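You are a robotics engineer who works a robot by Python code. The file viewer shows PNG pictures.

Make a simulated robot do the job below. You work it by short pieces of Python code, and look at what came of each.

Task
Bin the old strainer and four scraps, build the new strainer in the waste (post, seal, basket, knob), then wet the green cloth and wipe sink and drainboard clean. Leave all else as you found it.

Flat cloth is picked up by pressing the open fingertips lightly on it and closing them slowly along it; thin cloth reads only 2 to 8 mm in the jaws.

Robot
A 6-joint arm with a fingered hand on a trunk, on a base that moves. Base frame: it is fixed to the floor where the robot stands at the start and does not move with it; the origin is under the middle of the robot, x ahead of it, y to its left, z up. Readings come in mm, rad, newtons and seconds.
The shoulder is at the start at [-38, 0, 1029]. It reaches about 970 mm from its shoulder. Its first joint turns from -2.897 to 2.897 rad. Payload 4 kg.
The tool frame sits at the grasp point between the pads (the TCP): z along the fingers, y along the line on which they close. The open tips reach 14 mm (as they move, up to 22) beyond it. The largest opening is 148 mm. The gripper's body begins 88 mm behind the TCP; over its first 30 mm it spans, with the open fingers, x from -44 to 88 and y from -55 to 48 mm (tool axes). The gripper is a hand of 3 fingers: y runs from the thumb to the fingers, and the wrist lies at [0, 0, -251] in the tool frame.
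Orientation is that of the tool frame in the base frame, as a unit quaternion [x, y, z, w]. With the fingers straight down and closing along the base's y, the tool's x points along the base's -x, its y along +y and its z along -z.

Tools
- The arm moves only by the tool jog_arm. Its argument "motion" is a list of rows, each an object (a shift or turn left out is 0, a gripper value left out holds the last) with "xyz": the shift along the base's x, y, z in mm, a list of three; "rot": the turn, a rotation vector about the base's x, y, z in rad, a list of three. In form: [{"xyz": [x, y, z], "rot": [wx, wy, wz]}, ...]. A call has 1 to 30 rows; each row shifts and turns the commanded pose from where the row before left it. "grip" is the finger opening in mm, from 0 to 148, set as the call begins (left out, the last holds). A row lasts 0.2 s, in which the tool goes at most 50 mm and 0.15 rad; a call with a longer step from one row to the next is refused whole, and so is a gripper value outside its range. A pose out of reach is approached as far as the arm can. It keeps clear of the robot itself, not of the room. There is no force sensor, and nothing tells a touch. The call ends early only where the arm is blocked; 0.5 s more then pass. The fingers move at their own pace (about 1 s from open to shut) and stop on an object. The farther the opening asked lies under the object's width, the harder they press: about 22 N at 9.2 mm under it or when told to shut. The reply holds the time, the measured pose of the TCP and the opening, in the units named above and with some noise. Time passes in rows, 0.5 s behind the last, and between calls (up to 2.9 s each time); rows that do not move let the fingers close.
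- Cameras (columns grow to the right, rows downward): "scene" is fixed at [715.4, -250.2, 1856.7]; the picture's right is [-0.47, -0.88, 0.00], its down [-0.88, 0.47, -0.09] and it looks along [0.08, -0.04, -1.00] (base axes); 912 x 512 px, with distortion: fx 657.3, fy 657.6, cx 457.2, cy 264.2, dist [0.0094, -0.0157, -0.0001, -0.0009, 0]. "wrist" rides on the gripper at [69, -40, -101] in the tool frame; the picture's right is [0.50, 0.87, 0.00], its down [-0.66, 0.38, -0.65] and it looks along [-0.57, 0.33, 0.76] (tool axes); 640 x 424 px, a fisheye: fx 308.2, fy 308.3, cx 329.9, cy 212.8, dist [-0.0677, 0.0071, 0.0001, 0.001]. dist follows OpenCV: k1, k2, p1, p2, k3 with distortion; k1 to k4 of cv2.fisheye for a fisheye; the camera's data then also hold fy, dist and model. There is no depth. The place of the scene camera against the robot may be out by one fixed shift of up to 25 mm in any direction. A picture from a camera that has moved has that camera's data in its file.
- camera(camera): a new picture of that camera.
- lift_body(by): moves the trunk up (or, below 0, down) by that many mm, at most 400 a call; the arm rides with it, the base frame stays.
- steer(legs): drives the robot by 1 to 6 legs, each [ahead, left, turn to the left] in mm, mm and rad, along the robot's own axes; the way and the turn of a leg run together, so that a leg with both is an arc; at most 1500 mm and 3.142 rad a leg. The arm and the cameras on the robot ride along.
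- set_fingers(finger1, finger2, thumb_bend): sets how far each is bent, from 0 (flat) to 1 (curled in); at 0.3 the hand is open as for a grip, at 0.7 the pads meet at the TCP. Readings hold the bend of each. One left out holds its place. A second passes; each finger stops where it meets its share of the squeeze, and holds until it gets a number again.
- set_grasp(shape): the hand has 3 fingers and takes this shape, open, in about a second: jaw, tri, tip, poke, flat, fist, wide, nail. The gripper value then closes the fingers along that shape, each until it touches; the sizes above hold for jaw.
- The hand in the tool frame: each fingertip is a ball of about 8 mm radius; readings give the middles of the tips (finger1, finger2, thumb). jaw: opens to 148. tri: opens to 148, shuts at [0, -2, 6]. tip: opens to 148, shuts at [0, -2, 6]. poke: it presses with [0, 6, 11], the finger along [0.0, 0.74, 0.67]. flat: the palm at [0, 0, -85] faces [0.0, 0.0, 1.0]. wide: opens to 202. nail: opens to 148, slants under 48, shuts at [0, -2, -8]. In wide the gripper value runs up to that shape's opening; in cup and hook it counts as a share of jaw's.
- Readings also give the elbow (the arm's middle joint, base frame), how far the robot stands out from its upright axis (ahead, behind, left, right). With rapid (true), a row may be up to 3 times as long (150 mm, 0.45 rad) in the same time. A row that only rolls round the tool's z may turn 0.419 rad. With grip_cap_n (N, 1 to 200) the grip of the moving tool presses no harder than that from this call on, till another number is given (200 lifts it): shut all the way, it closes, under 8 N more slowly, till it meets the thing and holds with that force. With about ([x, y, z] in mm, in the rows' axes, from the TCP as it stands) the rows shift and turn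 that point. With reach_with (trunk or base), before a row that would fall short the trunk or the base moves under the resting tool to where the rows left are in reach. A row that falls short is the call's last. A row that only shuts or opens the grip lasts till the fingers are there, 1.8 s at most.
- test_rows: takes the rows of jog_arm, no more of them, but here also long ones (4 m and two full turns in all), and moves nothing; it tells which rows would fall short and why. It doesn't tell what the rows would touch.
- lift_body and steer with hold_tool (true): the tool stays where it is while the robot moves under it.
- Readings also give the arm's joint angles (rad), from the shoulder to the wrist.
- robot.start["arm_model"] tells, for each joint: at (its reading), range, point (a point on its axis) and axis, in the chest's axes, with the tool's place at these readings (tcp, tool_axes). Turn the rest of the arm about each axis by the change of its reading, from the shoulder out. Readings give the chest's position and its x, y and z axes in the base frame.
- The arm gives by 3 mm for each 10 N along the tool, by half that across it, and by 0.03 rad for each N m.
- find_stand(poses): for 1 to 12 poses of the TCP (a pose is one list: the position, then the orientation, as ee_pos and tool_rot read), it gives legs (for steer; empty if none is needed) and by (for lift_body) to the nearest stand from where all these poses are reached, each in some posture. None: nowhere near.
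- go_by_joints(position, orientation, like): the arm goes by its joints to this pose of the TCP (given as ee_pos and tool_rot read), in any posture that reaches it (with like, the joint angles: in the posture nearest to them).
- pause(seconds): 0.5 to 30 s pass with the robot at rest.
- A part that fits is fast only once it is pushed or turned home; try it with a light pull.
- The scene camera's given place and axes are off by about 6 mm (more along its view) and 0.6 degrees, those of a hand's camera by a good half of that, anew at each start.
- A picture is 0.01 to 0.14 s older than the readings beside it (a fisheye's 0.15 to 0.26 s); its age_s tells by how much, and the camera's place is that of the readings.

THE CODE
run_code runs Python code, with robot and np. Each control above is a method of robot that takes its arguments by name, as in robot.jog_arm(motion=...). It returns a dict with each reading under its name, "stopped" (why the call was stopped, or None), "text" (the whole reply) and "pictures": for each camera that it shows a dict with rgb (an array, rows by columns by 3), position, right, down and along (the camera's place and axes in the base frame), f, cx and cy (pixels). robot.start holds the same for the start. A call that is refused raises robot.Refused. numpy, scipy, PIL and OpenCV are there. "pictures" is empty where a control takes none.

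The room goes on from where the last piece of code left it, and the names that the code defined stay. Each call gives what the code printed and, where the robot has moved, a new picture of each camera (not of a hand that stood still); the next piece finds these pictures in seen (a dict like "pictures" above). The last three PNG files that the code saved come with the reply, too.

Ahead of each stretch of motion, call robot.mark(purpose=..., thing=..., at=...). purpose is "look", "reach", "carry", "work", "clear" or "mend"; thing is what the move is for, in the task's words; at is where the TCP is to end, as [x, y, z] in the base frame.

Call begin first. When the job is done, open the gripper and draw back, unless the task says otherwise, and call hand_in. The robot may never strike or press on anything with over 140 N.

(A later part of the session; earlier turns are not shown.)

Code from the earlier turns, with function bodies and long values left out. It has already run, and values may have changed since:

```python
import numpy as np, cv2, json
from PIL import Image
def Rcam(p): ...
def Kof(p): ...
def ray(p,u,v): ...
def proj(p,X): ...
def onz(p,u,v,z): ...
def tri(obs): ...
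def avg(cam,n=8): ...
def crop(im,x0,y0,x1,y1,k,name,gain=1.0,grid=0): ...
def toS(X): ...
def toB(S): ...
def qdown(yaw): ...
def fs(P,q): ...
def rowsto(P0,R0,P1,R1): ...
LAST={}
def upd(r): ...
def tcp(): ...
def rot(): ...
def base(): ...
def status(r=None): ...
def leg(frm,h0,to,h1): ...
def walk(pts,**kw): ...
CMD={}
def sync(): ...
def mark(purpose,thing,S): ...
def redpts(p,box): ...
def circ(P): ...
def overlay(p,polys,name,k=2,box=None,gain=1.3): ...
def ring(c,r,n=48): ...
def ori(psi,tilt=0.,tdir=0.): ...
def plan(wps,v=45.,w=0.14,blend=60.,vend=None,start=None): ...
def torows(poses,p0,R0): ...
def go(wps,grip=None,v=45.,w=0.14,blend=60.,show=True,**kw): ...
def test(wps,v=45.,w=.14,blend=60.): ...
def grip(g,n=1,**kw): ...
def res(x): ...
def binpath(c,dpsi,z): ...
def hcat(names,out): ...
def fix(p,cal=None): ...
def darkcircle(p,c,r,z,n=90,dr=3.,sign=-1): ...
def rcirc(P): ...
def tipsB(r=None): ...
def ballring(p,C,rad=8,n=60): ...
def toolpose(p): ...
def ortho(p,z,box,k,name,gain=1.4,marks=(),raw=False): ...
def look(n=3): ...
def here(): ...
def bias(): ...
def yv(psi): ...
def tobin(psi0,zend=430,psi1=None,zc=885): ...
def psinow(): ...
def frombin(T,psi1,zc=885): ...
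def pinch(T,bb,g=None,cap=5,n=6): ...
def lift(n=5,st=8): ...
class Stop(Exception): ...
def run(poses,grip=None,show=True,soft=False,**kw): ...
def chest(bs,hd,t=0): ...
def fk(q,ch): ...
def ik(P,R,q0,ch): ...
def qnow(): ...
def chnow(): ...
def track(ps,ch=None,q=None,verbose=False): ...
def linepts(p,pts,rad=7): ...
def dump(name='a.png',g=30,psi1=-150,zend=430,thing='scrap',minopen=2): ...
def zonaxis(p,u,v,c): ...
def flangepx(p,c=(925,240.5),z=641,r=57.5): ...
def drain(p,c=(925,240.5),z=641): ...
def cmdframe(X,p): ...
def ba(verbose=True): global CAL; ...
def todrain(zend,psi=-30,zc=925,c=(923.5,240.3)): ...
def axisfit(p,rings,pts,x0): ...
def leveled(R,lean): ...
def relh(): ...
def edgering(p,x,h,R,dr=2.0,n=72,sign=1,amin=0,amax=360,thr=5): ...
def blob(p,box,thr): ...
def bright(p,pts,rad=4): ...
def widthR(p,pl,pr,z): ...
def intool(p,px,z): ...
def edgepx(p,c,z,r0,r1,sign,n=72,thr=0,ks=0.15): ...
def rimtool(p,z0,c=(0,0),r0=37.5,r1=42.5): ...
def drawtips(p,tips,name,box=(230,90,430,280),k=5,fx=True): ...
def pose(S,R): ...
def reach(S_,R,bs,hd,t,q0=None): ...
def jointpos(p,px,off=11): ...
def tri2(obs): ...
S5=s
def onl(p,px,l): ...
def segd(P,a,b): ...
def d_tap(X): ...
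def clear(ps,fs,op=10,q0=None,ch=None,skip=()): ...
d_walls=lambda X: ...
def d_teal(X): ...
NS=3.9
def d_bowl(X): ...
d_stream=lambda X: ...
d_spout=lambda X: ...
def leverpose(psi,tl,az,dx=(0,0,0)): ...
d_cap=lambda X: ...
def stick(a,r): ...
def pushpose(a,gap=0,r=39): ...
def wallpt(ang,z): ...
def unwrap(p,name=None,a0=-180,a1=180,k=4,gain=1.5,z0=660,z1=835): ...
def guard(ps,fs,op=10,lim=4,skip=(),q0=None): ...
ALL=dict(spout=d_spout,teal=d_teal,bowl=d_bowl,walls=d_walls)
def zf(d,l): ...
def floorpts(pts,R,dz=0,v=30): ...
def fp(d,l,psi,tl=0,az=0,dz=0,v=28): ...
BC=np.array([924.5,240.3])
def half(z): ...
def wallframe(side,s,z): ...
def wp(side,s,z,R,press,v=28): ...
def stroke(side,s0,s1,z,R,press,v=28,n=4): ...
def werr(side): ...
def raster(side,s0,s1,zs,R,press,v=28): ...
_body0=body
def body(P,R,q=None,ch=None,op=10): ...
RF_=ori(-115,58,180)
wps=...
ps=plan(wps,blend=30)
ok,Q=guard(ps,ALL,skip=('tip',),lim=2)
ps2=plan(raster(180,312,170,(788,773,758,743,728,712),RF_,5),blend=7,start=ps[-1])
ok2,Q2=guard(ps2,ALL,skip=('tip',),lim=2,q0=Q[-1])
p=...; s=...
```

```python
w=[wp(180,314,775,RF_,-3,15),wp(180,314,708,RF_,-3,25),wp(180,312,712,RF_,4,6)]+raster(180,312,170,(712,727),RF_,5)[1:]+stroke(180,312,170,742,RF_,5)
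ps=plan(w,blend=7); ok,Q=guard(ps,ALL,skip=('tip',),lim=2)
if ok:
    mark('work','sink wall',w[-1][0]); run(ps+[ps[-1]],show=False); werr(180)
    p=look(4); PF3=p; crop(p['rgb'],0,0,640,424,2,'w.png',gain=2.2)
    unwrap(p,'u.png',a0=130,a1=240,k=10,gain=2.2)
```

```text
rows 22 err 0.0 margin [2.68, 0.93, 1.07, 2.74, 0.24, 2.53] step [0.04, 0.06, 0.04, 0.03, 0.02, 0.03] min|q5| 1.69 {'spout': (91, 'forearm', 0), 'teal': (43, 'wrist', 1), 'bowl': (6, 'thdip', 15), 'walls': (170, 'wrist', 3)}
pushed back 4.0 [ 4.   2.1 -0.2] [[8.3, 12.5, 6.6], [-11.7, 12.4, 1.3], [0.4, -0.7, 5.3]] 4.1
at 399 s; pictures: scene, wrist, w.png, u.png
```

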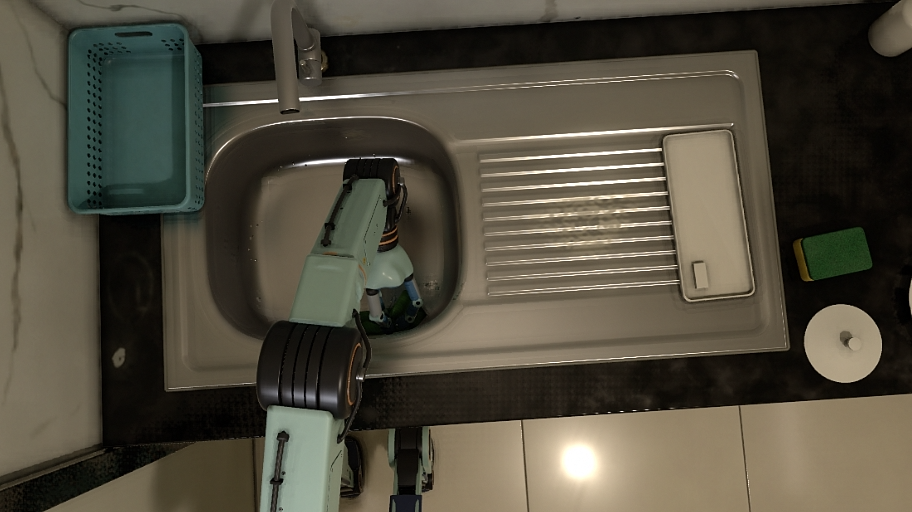

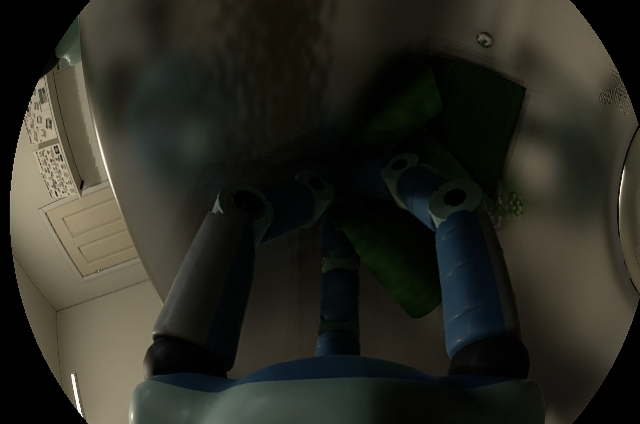

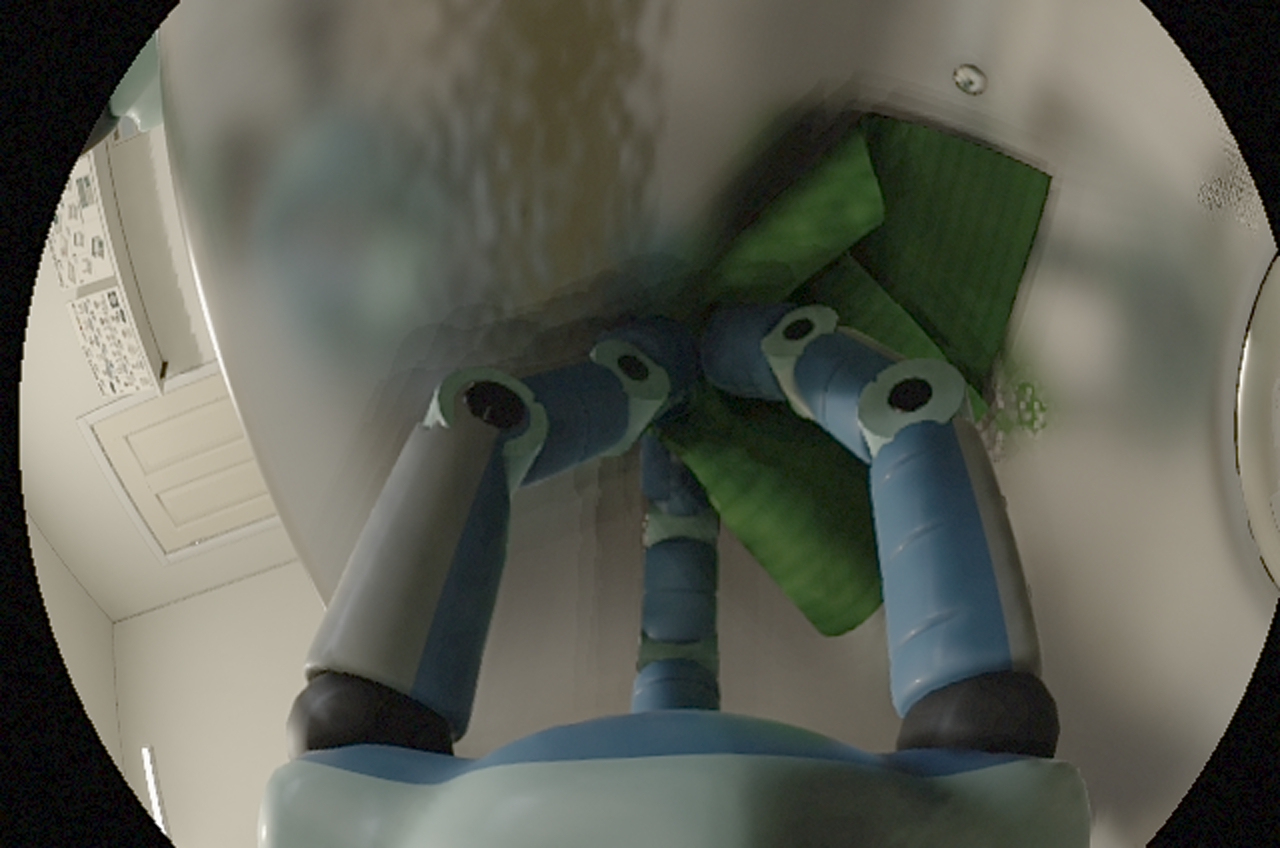

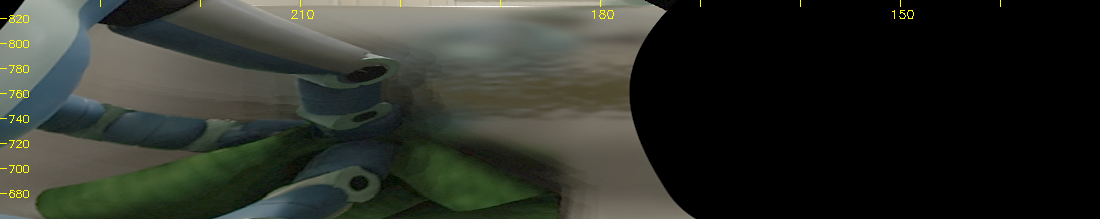

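```python
w=raster(180,172,312,(756,770,784,798),RF_,5)
ps=plan(w,blend=7); ok,Q=guard(ps,ALL,skip=('tip',),lim=2)
if ok:
    mark('work','sink wall',w[-1][0]); run(ps+[ps[-1]],show=False); werr(180)
    p=look(4); PF4=p; crop(p['rgb'],0,0,640,424,2,'w.png',gain=2.2)
    unwrap(p,'u.png',a0=130,a1=240,k=10,gain=2.2)
```

```text
rows 23 err 0.0 margin [2.68, 1.03, 1.15, 2.73, 0.23, 2.53] step [0.04, 0.04, 0.05, 0.03, 0.02, 0.04] min|q5| 1.72 {'spout': (66, 'wrist', 19), 'teal': (46, 'wrist', 16), 'bowl': (6, 'thdip', 2), 'walls': (179, 'wrist', 5)}
pushed back 2.9 [2.9 2.  0.5] [[8.3, 12.5, 6.6], [-11.7, 12.4, 1.3], [0.4, -0.7, 5.3]] 4.1
at 404 s; pictures: scene, wrist, w.png, u.png
```

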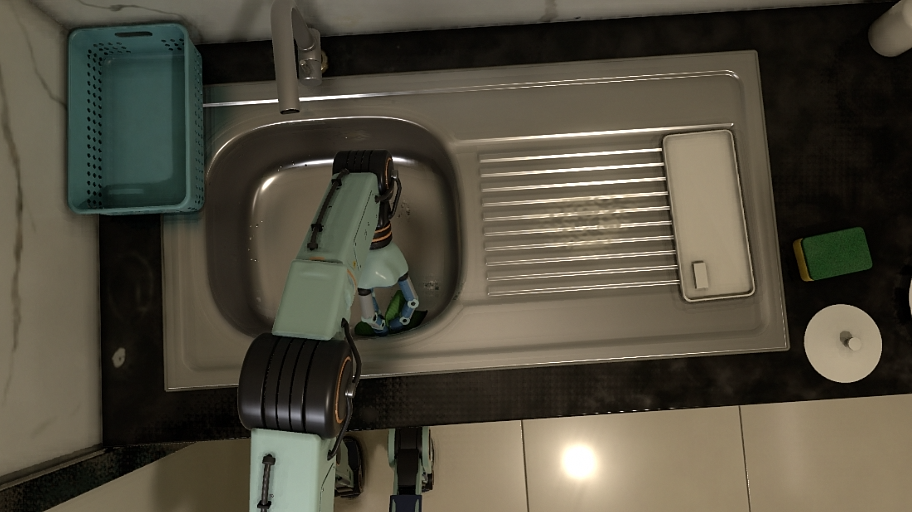

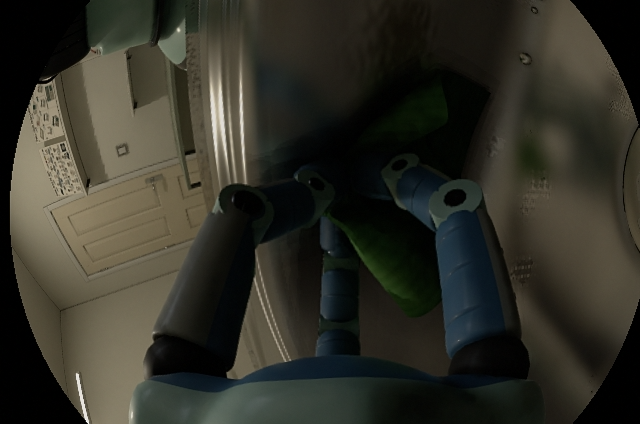

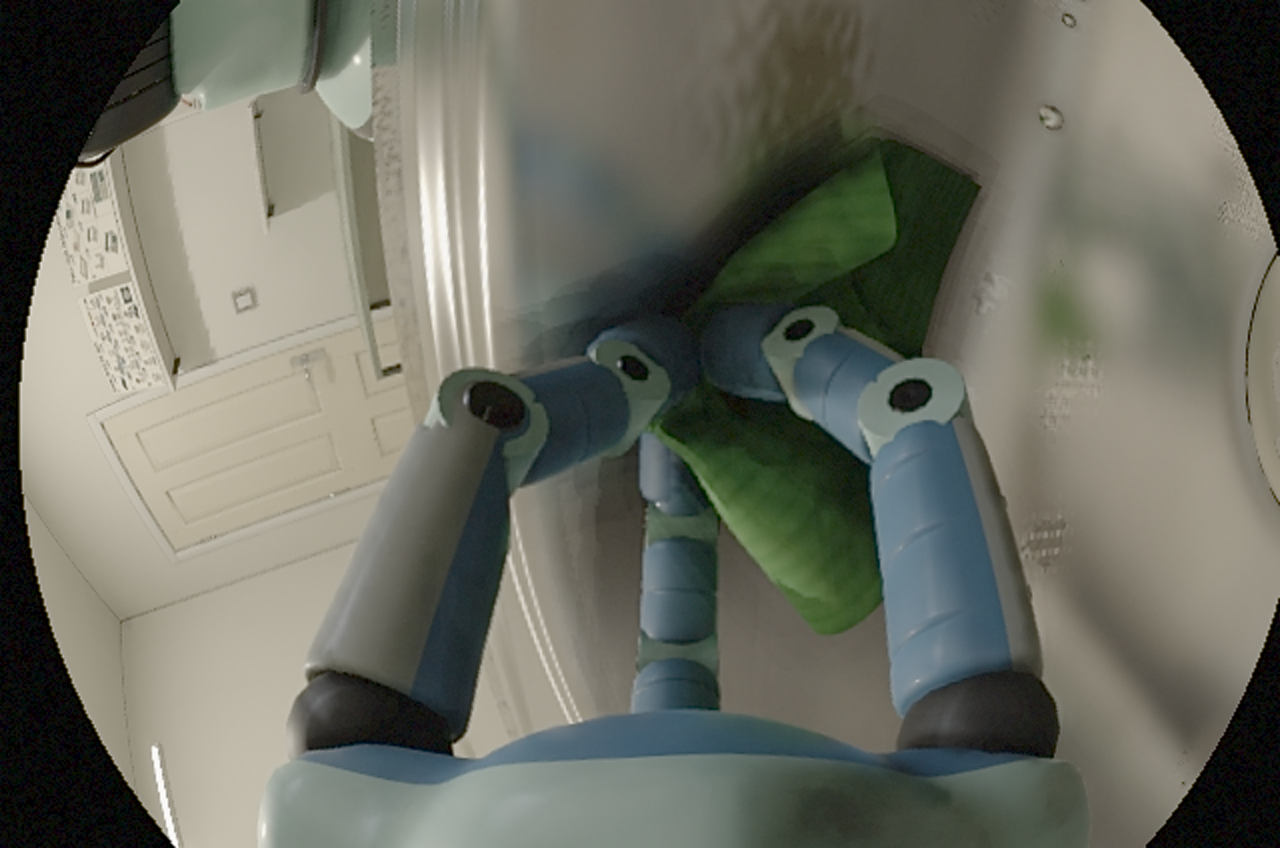

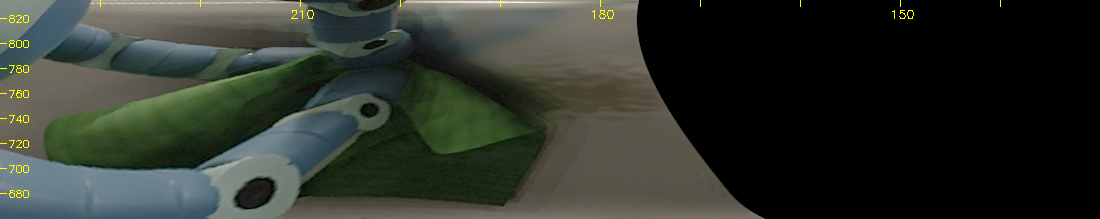

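```python
RF_=ori(32,58,180); c=toS(CMD['p'])
wps=[([812,185,790],ori(-95,58,180),30),([830,200,785],ori(-40,56,180),30),([815,185,790],ori(20,58,180),30),wp(180,172,796,RF_,-8,20),wp(180,172,792,RF_,4,5)]
ps=plan(wps,blend=10,w=0.148); ok,Q=guard(ps,ALL,skip=('tip',),lim=2); print(np.round(Q[-1],2))
if ok:
    mark('mend','green cloth on the front wall',wps[-1][0]); run(ps+[ps[-1]],show=False); werr(180)
    p=look(4); PF5=p; crop(p['rgb'],0,0,640,424,2,'w.png',gain=2.2)
    unwrap(p,'u.png',a0=130,a1=240,k=10,gain=2.2)
```

```text
rows 22 err 0.0 margin [2.68, 0.94, 0.84, 2.73, 0.06, 0.72] step [0.02, 0.06, 0.12, 0.01, 0.06, 0.14] min|q5| 1.79 {'spout': (61, 'forearm', 9), 'teal': (154, 'cam', 2), 'bowl': (7, 'f1dip', 21), 'walls': (124, 'wrist', 8)}
[ 0.2  1.   1.2 -0.1  1.8 -2.3]
at 404 s; pictures: none, as the robot has not moved
```

```python
wps=[([808,185,790],ori(-95,54,180),30),([820,200,785],ori(-40,50,180),30),([808,185,790],ori(20,54,180),30),wp(180,172,796,RF_,-8,20),wp(180,172,792,RF_,4,5)]
ps=plan(wps,blend=10,w=0.148); ok,Q=guard(ps,ALL,skip=('tip',),lim=2); print(np.round(Q[-1],2))
if ok:
    mark('mend','green cloth on the front wall',wps[-1][0]); run(ps+[ps[-1]],show=False); werr(180)
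    p=look(4); PF5=p; crop(p['rgb'],0,0,640,424,2,'w.png',gain=2.2)
    unwrap(p,'u.png',a0=130,a1=240,k=10,gain=2.2)
```

```text
rows 21 err 0.0 margin [2.68, 1.03, 1.02, 2.73, 0.17, 0.72] step [0.02, 0.03, 0.07, 0.02, 0.02, 0.15] min|q5| 1.75 {'spout': (53, 'wrist', 8), 'teal': (159, 'cam', 2), 'bowl': (7, 'f1dip', 20), 'walls': (147, 'wrist', 4)}
[ 0.2  1.   1.2 -0.1  1.8 -2.3]
pushed back 0.5 [0.5 0.5 0.6] [[4.6, 15.7, 6.6], [-15.4, 6.5, 0.3], [0.4, -0.7, 5.3]] 3.7
at 409 s; pictures: scene, wrist, w.png, u.png
```

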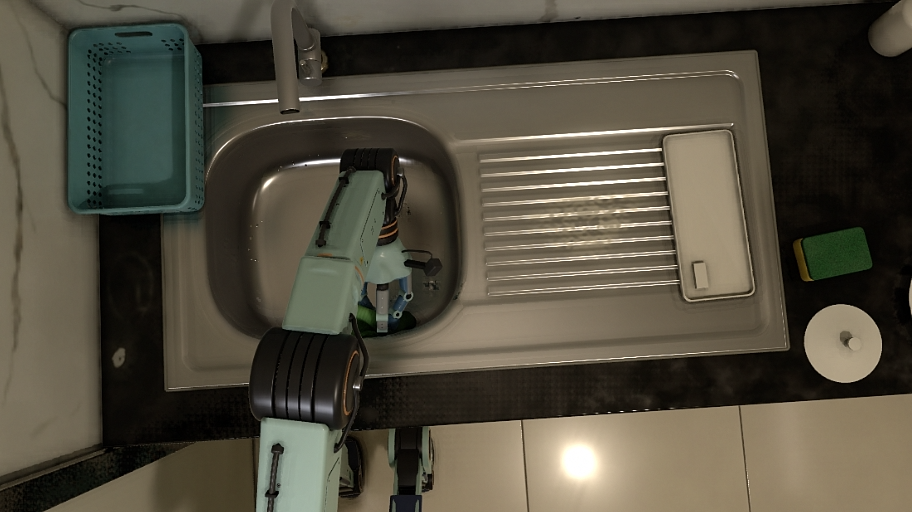

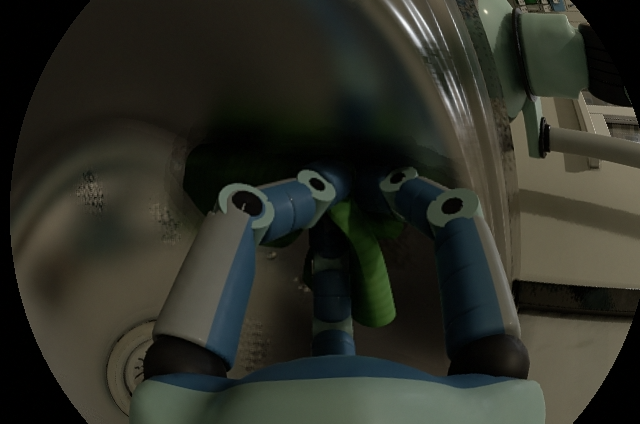

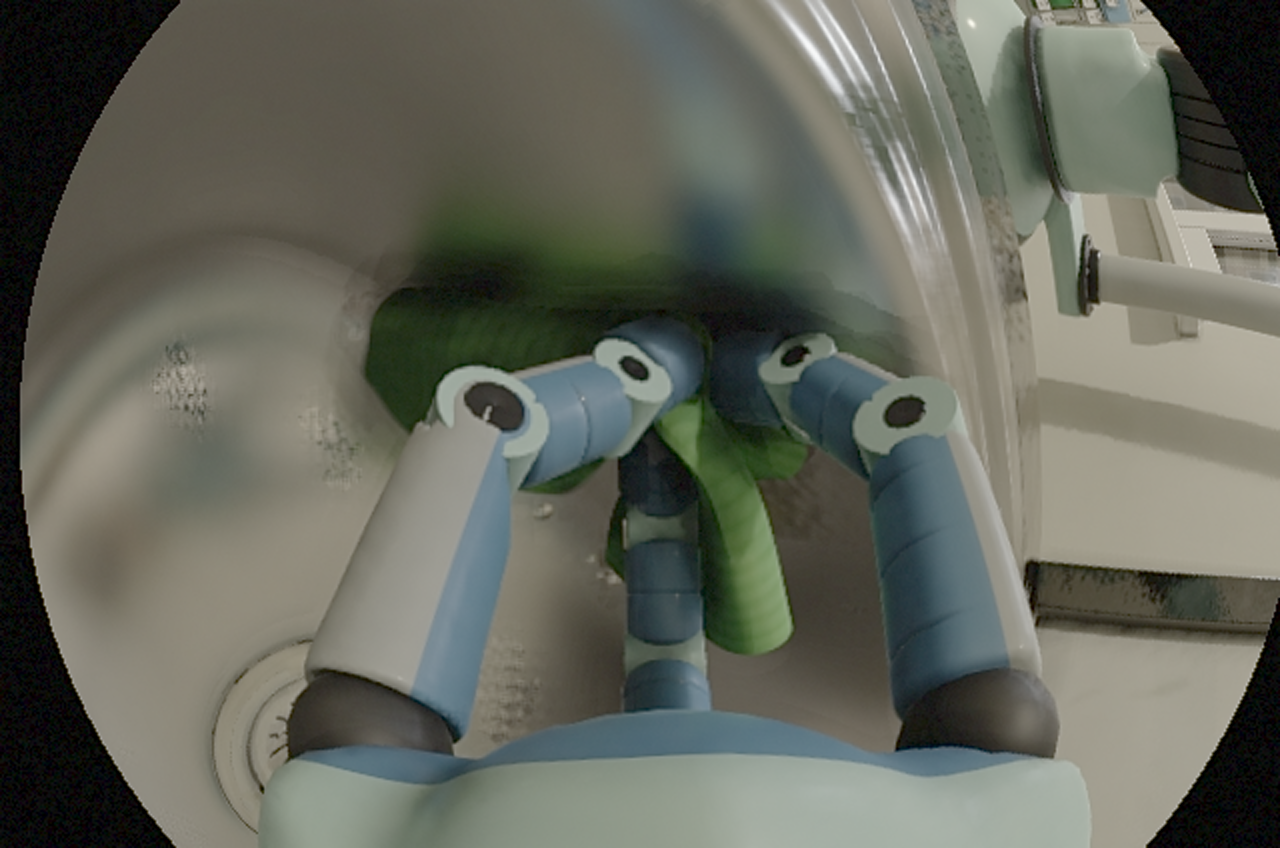

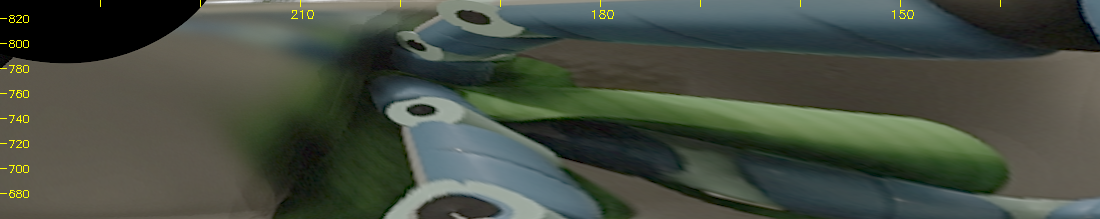

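```python
w=raster(180,172,312,(788,774,760),RF_,7.5)
ps=plan(w,blend=7); ok,Q=guard(ps,ALL,skip=('tip',),lim=1)
if ok:
    mark('work','sink wall',w[-1][0]); run(ps+[ps[-1]],show=False); werr(180)
    p=look(4); PF6=p; crop(p['rgb'],0,0,640,424,2,'w.png',gain=2.2)
    unwrap(p,'u.png',a0=130,a1=240,k=10,gain=2.2)
```

```text
rows 17 err 0.0 margin [2.67, 1.01, 1.12, 2.73, 0.23, 0.72] step [0.04, 0.03, 0.03, 0.03, 0.02, 0.04] min|q5| 1.73 {'spout': (81, 'forearm', 3), 'teal': (56, 'wrist', 16), 'bowl': (2, 'f1dip', 10), 'walls': (175, 'wrist', 16)}
pushed back 3.4 [ 3.4 -1.1 -0.3] [[3.6, 15.2, 5.5], [-15.4, 6.5, 0.3], [0.4, -0.7, 5.3]] 3.9
at 413 s; pictures: scene, wrist, w.png, u.png
```

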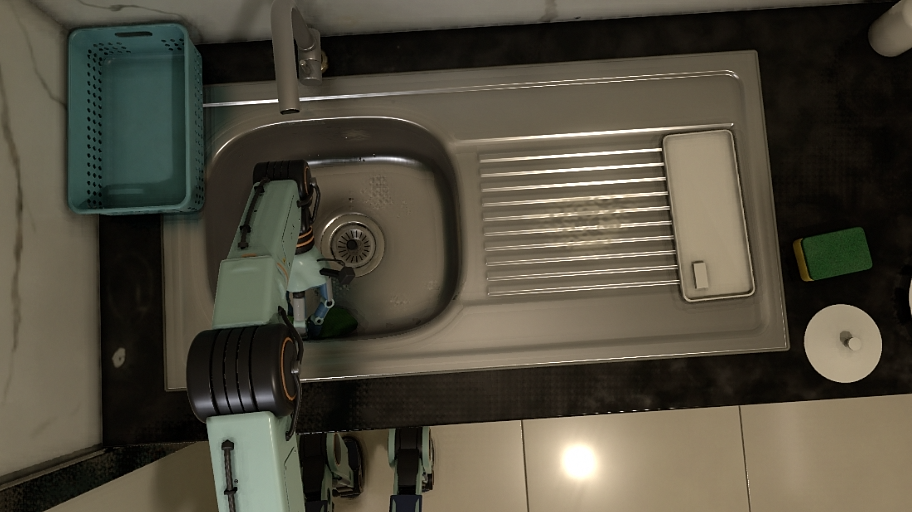

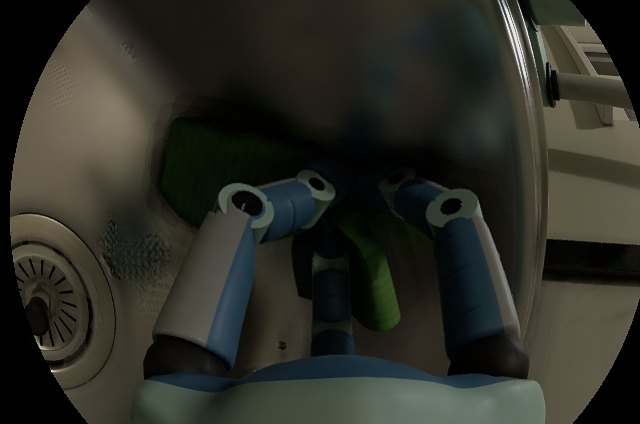

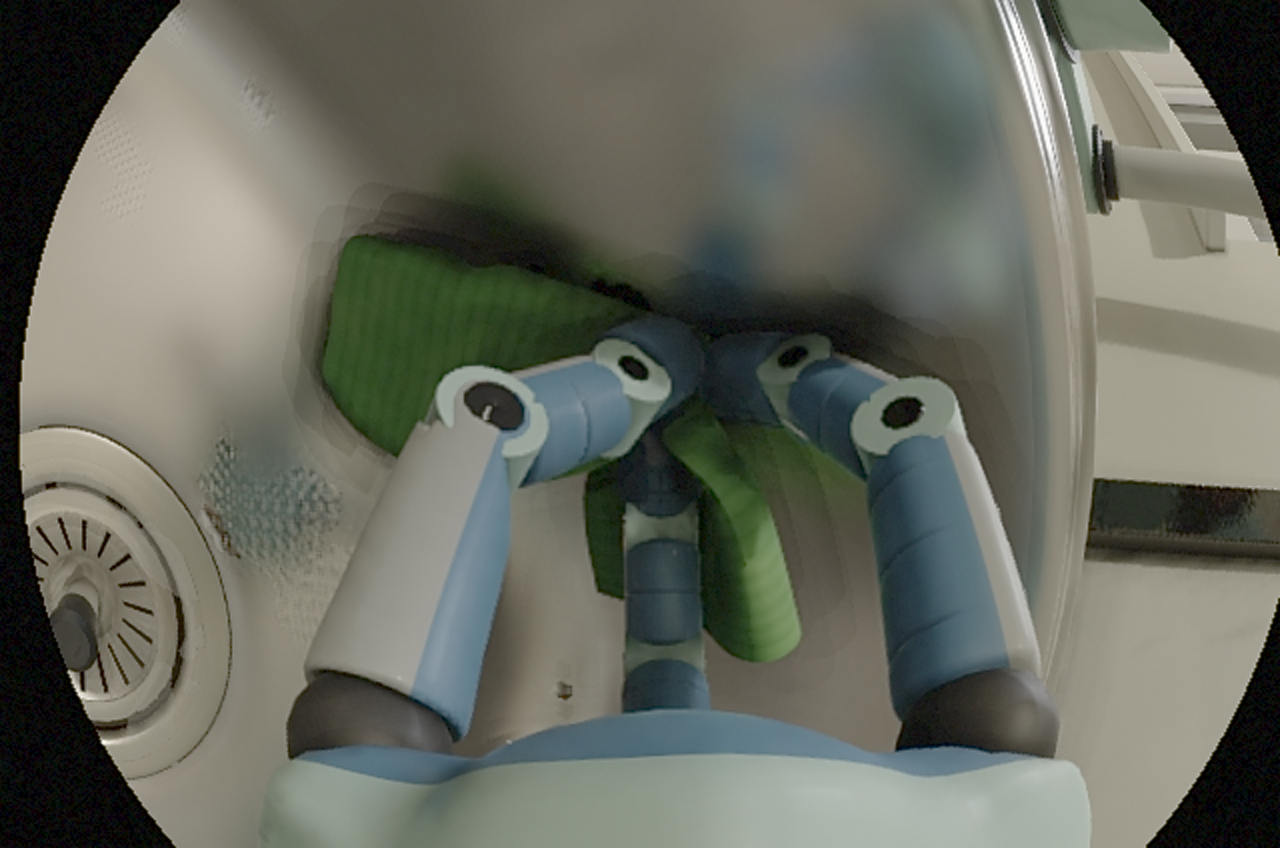

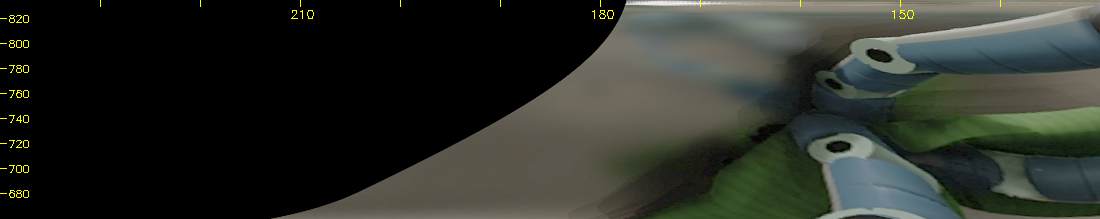

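```python
def wpa(ang,z,R,press,v=28):
    W=wallpt(ang,z); h=half(z); u=W[:2]-BC; g=np.sign(u)*(np.abs(u)/h)**(NS-1)/h; n=np.r_[g/np.linalg.norm(g),0]
    T=np.array([toS(R.apply(t)) for t in LAST['fingertips']]); hh=T@n
    w=np.exp((hh-hh.max())/3); lead=(T*w[:,None]).sum(0)/w.sum(); lead=lead-n*(lead@n)
    return (W-lead-n*(hh.max()+14.5-press),R,v)
RR_=ori(108,58,270)
w=stroke(180,312,172,746,RF_,7.5)+[wpa(215,756,ori(45,58,200),0),wpa(228,768,ori(65,58,225),-2),wpa(241,780,ori(90,58,252),-1),wp(-90,870,790,RR_,2,15),wp(-90,872,790,RR_,6,5)]
ps=plan(w,blend=10); ok,Q=guard(ps,ALL,skip=('tip',),lim=1); print(np.round(Q[-1],2))
ps2=plan(raster(-90,872,992,(790,776,762,748,734,720,706),RR_,7),blend=7,start=ps[-1]); ok2,Q2=guard(ps2,ALL,skip=('tip',),lim=1,q0=Q[-1])
if ok and ok2:
    mark('work','sink wall',w[-1][0]); run(ps+[ps[-1]],show=False); werr(-90)
    p=look(4); PR1=p; crop(p['rgb'],0,0,640,424,2,'w.png',gain=2.2)
    unwrap(p,'u.png',a0=-170,a1=-50,k=10,gain=2.2)
```

```text
rows 19 err 0.0 margin [2.68, 0.98, 0.85, 1.56, 0.26, 0.57] step [0.04, 0.04, 0.08, 0.12, 0.08, 0.04] min|q5| 1.07 {'spout': (101, 'forearm', 9), 'teal': (59, 'wrist', 0), 'bowl': (1, 'f1dip', 1), 'walls': (172, 'wrist', 6)}
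[ 0.   0.8  1.7 -1.3  1.1 -2.4]
rows 33 err 0.0 margin [2.84, 0.88, 0.91, 1.51, 0.82, 0.23] step [0.0, 0.07, 0.16, 0.04, 0.04, 0.1] min|q5| 1.05 {'spout': (77, 'forearm', 4), 'teal': (80, 'wrist', 32), 'bowl': (0, 'f1dip', 32), 'walls': (138, 'cam', 32)}
at 413 s; pictures: none, as the robot has not moved
```

```python
RR_=ori(108,64,270)
w=stroke(180,312,172,746,RF_,7)+[wpa(215,756,ori(45,59,200),0),wpa(228,768,ori(65,61,225),-2),wpa(241,780,ori(90,63,252),-1),wp(-90,870,790,RR_,2,15),wp(-90,872,790,RR_,6,5)]
ps=plan(w,blend=10); ok,Q=guard(ps,ALL,skip=('tip',),lim=1); print(np.round(Q[-1],2))
ps2=plan(raster(-90,872,992,(790,776,762,748,734,720,706),RR_,7),blend=7,start=ps[-1]); ok2,Q2=guard(ps2,ALL,skip=('tip',),lim=1,q0=Q[-1])
if ok and ok2:
    mark('work','sink wall',w[-1][0]); run(ps+[ps[-1]],show=False); werr(-90)
    p=look(4); PR1=p; crop(p['rgb'],0,0,640,424,2,'w.png',gain=2.2)
    unwrap(p,'u.png',a0=-170,a1=-50,k=10,gain=2.2)
```

```text
rows 19 err 0.0 margin [2.68, 0.97, 0.87, 1.51, 0.26, 0.6] step [0.04, 0.03, 0.08, 0.12, 0.07, 0.04] min|q5| 1.17 {'spout': (105, 'forearm', 8), 'teal': (60, 'wrist', 0), 'bowl': (2, 'f1dip', 5), 'walls': (171, 'wrist', 7)}
[-0.   0.8  1.7 -1.4  1.2 -2.4]
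rows 33 err 0.0 margin [2.85, 0.82, 0.93, 1.47, 0.75, 0.29] step [0.0, 0.07, 0.16, 0.03, 0.03, 0.1] min|q5| 1.15 {'spout': (97, 'forearm', 4), 'teal': (69, 'wrist', 23), 'bowl': (3, 'f1dip', 32), 'walls': (138, 'cam', 4)}
pushed back 0.6 [ 1.1  0.6 -0.8] [[0.3, 15.4, 5.4], [-14.5, 5.4, -1.2], [-0.4, -1.2, 6.3]] 3.3
at 417 s; pictures: scene, wrist, w.png, u.png
```

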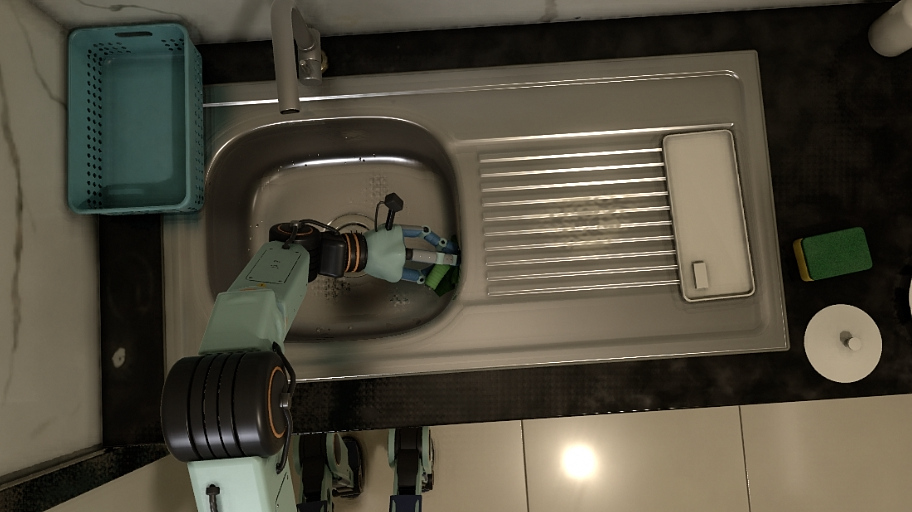

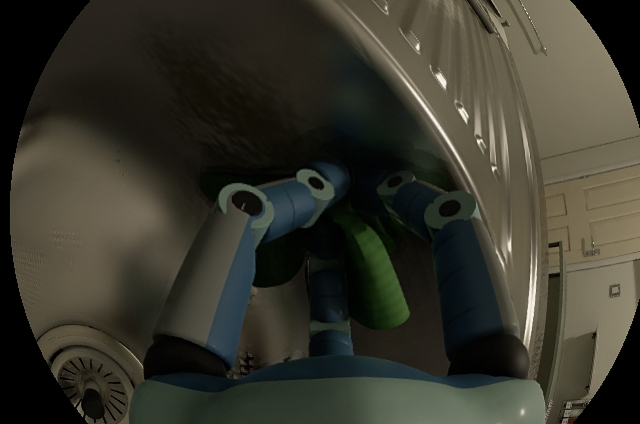

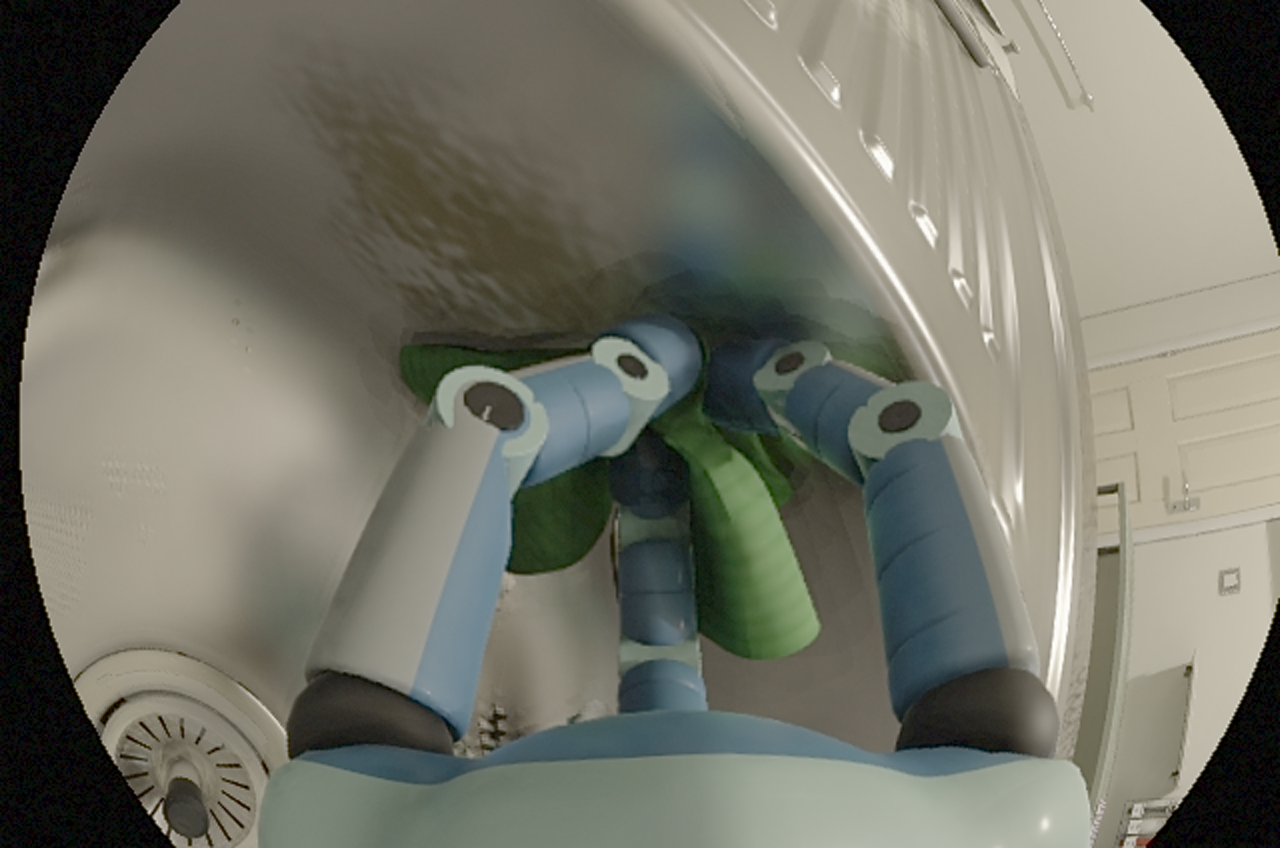

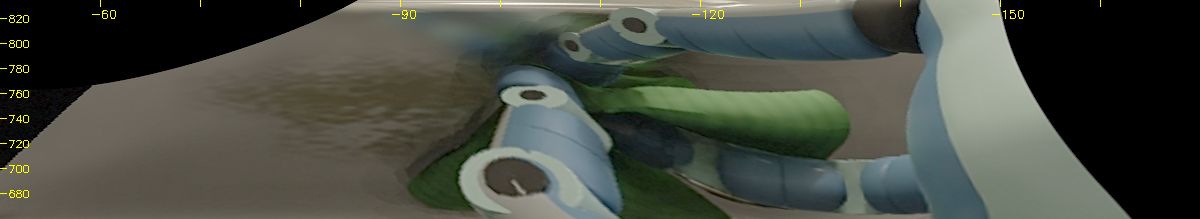

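```python
w=raster(-90,872,996,(787,773,759,745),RR_,9)
ps=plan(w,blend=7); ok,Q=guard(ps,ALL,skip=('tip',),lim=-1)
if ok:
    mark('work','sink wall',w[-1][0]); run(ps+[ps[-1]],show=False); werr(-90)
    p=look(4); PR2=p; crop(p['rgb'],0,0,640,424,2,'w.png',gain=2.2)
    unwrap(p,'u.png',a0=-170,a1=-50,k=10,gain=2.2)
```

```text
rows 20 err 0.0 margin [2.86, 0.92, 0.9, 1.48, 0.75, 0.27] step [0.01, 0.07, 0.16, 0.03, 0.03, 0.1] min|q5| 1.15 {'spout': (91, 'forearm', 4), 'teal': (72, 'wrist', 14), 'bowl': (0, 'f1dip', 14), 'walls': (137, 'cam', 14)}
pushed back 2.5 [ 3.   2.5 -0. ] [[-0.4, 15.1, 4.2], [-15.1, 4.2, -0.4], [-0.4, -1.2, 6.3]] 3.9
at 422 s; pictures: scene, wrist, w.png, u.png
```

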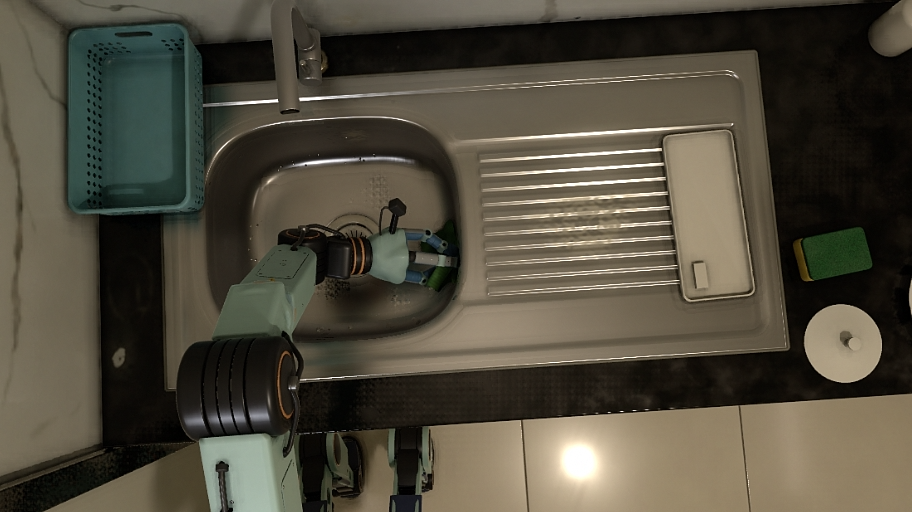

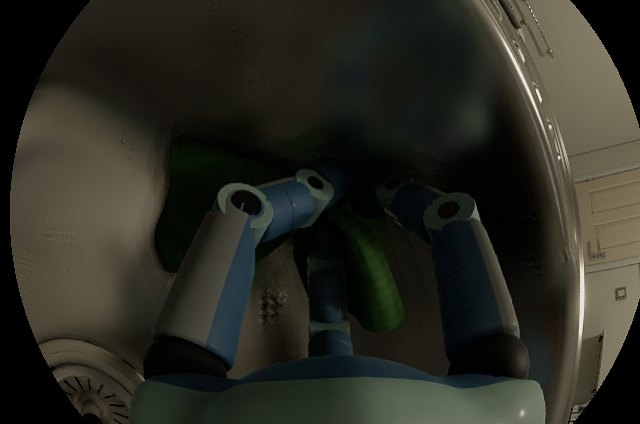

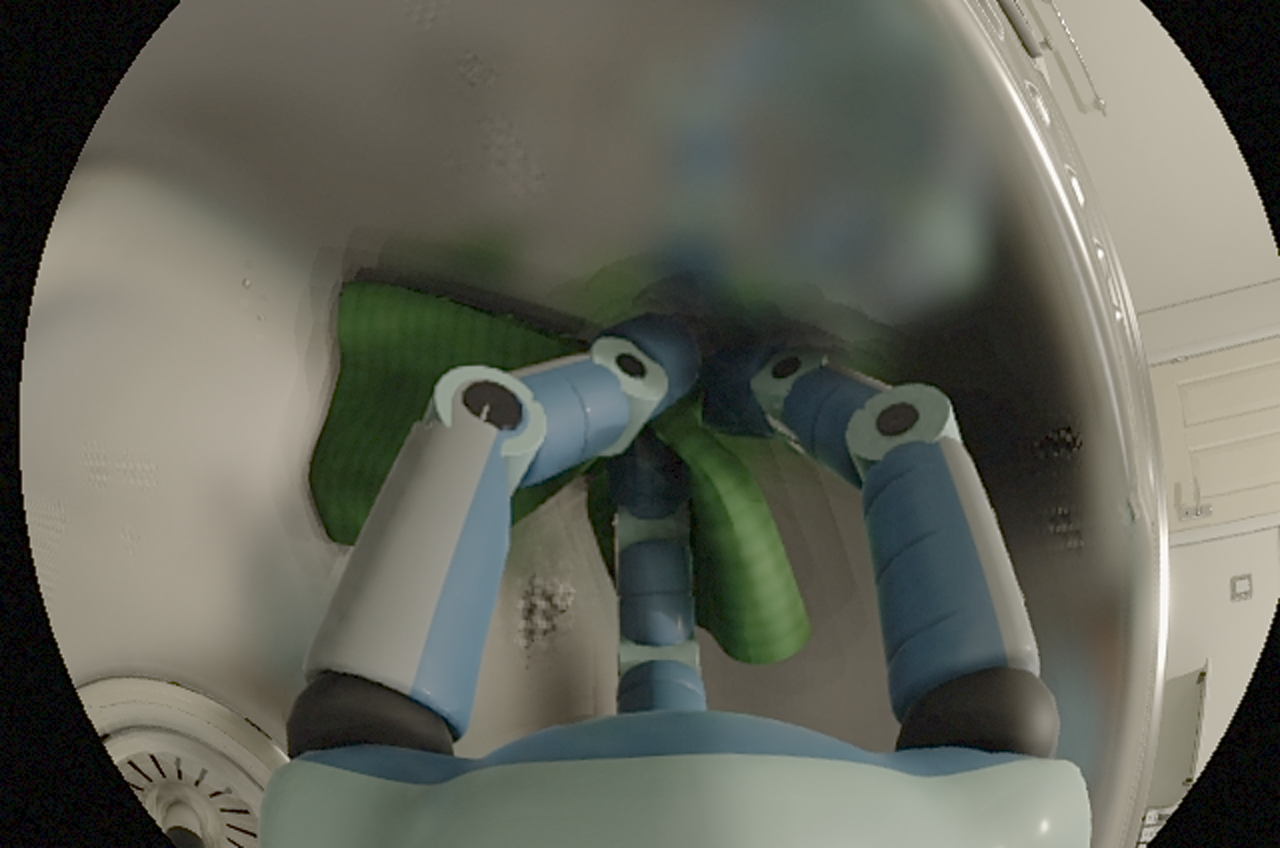

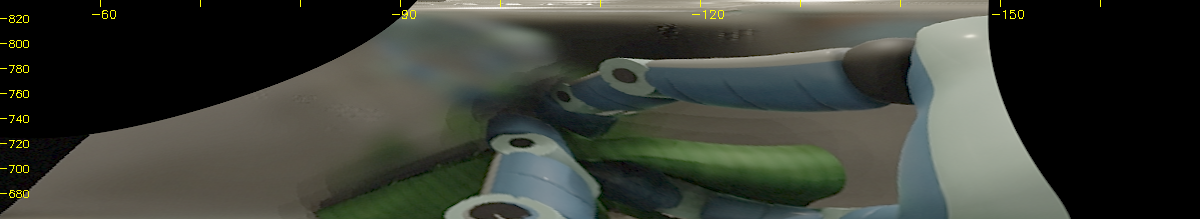

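```python
RB2=ori(165,62,328)
w=stroke(-90,872,996,724,RR_,8.5)+[wpa(-58,738,ori(120,63,285),1),wpa(-45,756,ori(138,63,303),-1),wpa(-32,776,ori(155,62,318),0),wp(0,172,788,RB2,3,15),wp(0,174,788,RB2,6,5)]
ps=plan(w,blend=10); ok,Q=guard(ps,ALL,skip=('tip',),lim=-1); print(np.round(Q[-1],2))
ps2=plan(raster(0,174,245,(788,774,760,746,732),RB2,8),blend=7,start=ps[-1]); ok2,Q2=guard(ps2,ALL,skip=('tip',),lim=-2,q0=Q[-1])
if ok and ok2:
    mark('work','sink wall',w[-1][0]); run(ps+[ps[-1]],show=False); werr(0)
    p=look(4); PR3=p; crop(p['rgb'],0,0,640,424,2,'w.png',gain=2.2)
```

```text
rows 16 err 0.0 margin [2.84, 0.89, 0.92, 0.56, 0.78, 0.33] step [0.01, 0.06, 0.15, 0.15, 0.1, 0.09] min|q5| 0.71 {'spout': (90, 'cam', 11), 'teal': (64, 'wrist', 7), 'bowl': (-1, 'f1dip', 2), 'walls': (125, 'cam', 7)}
[-0.   0.8  1.6 -2.3  0.7 -2.3]
rows 15 err 0.0 margin [2.72, 1.1, 0.93, 0.53, 1.21, 0.63] step [0.05, 0.03, 0.02, 0.07, 0.02, 0.04] min|q5| 0.71 {'spout': (84, 'f1dip', 2), 'teal': (17, 'wrist', 14), 'bowl': (2, 'f1dip', 0), 'walls': (129, 'f1dip', 2)}
pushed back 3.7 [-3.7 -0.8 -1.2] [[-2.2, 15.7, 3.1], [-16.2, 2.6, -1.4], [-0.3, 0.4, 4.3]] 3.6
at 425 s; pictures: scene, wrist, w.png
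```

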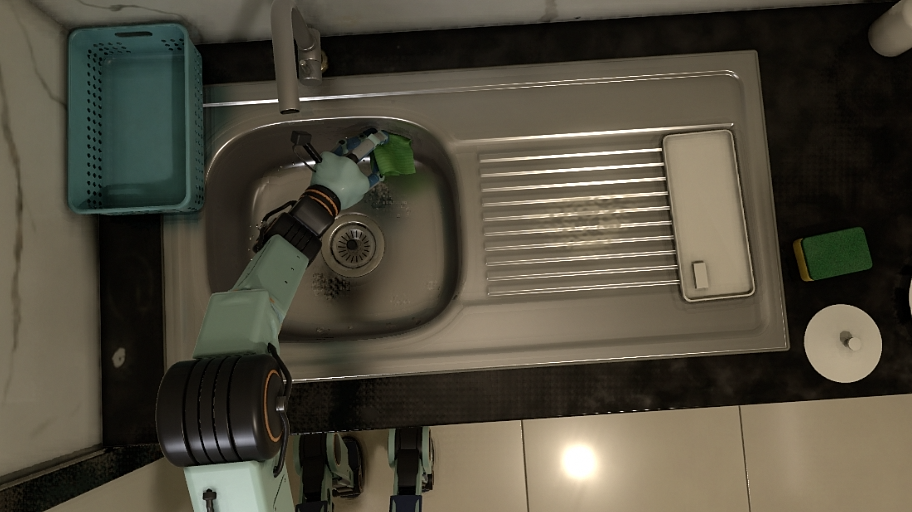

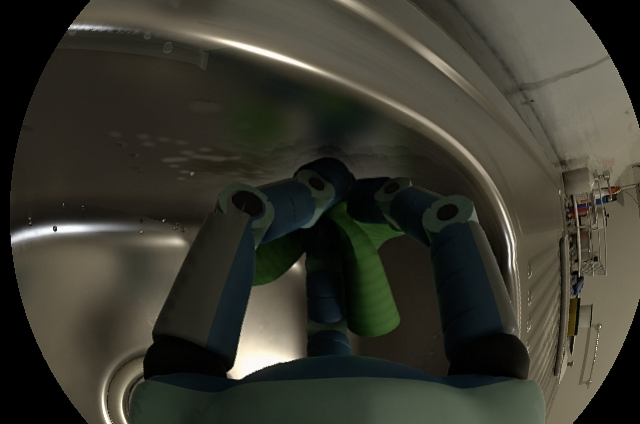

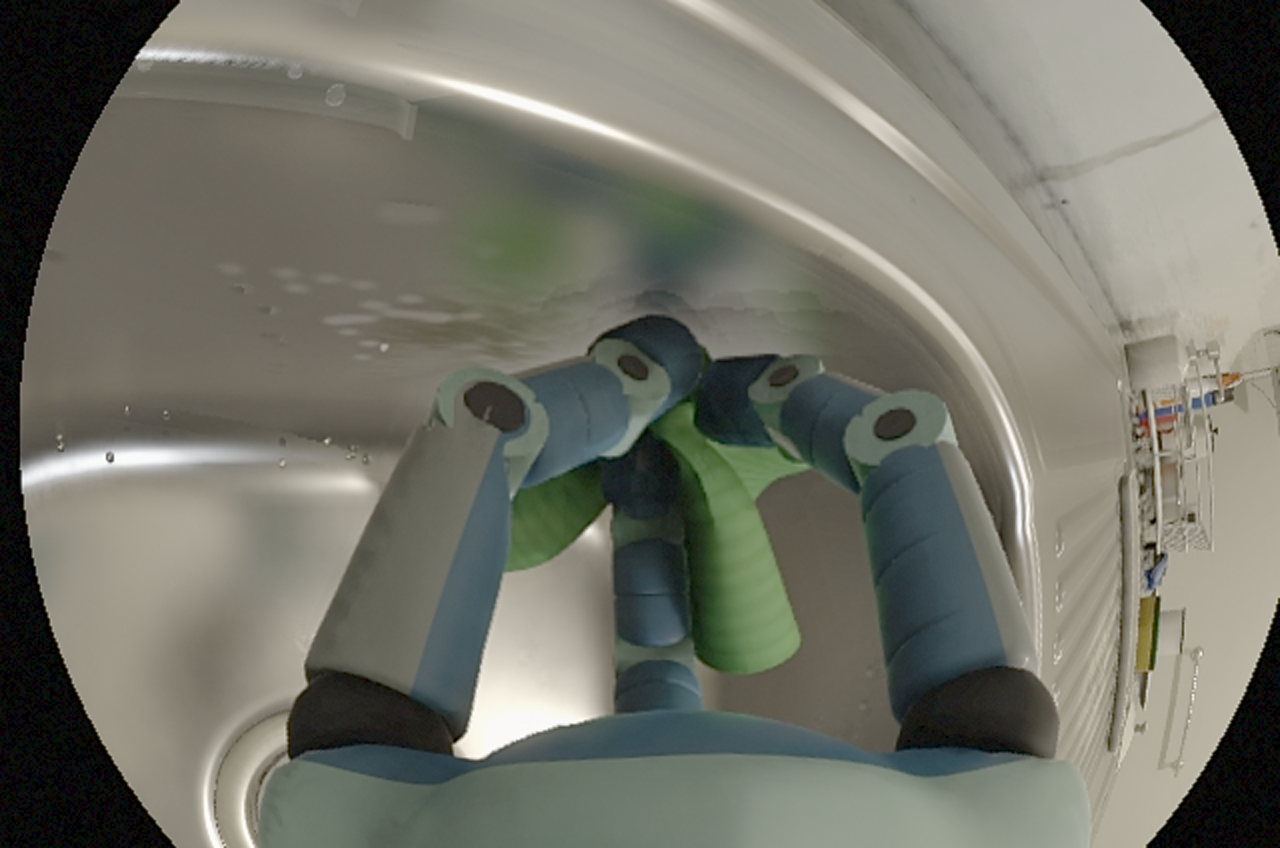

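```python
RB2=ori(190,63,335)
w=raster(0,174,250,(788,774,760,746),RB2,7); w[0]=wp(0,178,788,ori(172,62,330),6); w[1]=wp(0,200,788,ori(183,63,333),6.5)
ps=plan(w,blend=7); ok,Q=guard(ps,ALL,skip=('tip',),lim=-1)
if ok:
    mark('work','sink wall',w[-1][0]); run(ps+[ps[-1]],show=False); werr(0)
    p=look(4); PR4=p; crop(p['rgb'],0,0,640,424,2,'w.png',gain=2.2)
    s=avg('scene',8); Image.fromarray(np.vstack([unwrap(s,a0=-50,a1=50,k=10),unwrap(p,a0=-50,a1=50,k=10,gain=2.0)])).save('u.png')
```

```text
rows 14 err 0.0 margin [2.76, 1.14, 0.89, 0.29, 1.23, 0.45] step [0.05, 0.03, 0.02, 0.07, 0.02, 0.09] min|q5| 0.70 {'spout': (77, 'f1dip', 3), 'teal': (43, 'wrist', 10), 'bowl': (-4, 'f1dip', 3), 'walls': (123, 'f1dip', 3)}
at 425 s; pictures: none, as the robot has not moved
```

```python
RB2=ori(188,73,333)
w=raster(0,174,250,(788,774,760,746),RB2,6.5); w[0]=wp(0,178,788,ori(172,66,330),5); w[1]=wp(0,200,788,ori(183,71,332),6)
ps=plan(w,blend=7); ok,Q=guard(ps,ALL,skip=('tip',),lim=-2)
if ok:
    mark('work','sink wall',w[-1][0]); run(ps+[ps[-1]],show=False); werr(0)
    p=look(4); PR4=p; crop(p['rgb'],0,0,640,424,2,'w.png',gain=2.2)
    s=avg('scene',8); Image.fromarray(np.vstack([unwrap(s,a0=-50,a1=50,k=10),unwrap(p,a0=-50,a1=50,k=10,gain=2.0)])).save('u.png')
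```

```text
rows 15 err 0.0 margin [2.72, 1.06, 0.89, 0.28, 1.0, 0.53] step [0.05, 0.03, 0.02, 0.07, 0.09, 0.07] min|q5| 0.75 {'spout': (84, 'f1dip', 4), 'teal': (36, 'cam', 4), 'bowl': (2, 'f1dip', 3), 'walls': (129, 'f1dip', 3)}
pushed back 5.0 [-5.   3.7  0. ] [[-4.4, 16.6, 1.4], [-16.2, 2.6, -1.4], [-0.1, 1.9, 5.1]] 3.8
at 429 s; pictures: scene, wrist, w.png, u.png
```

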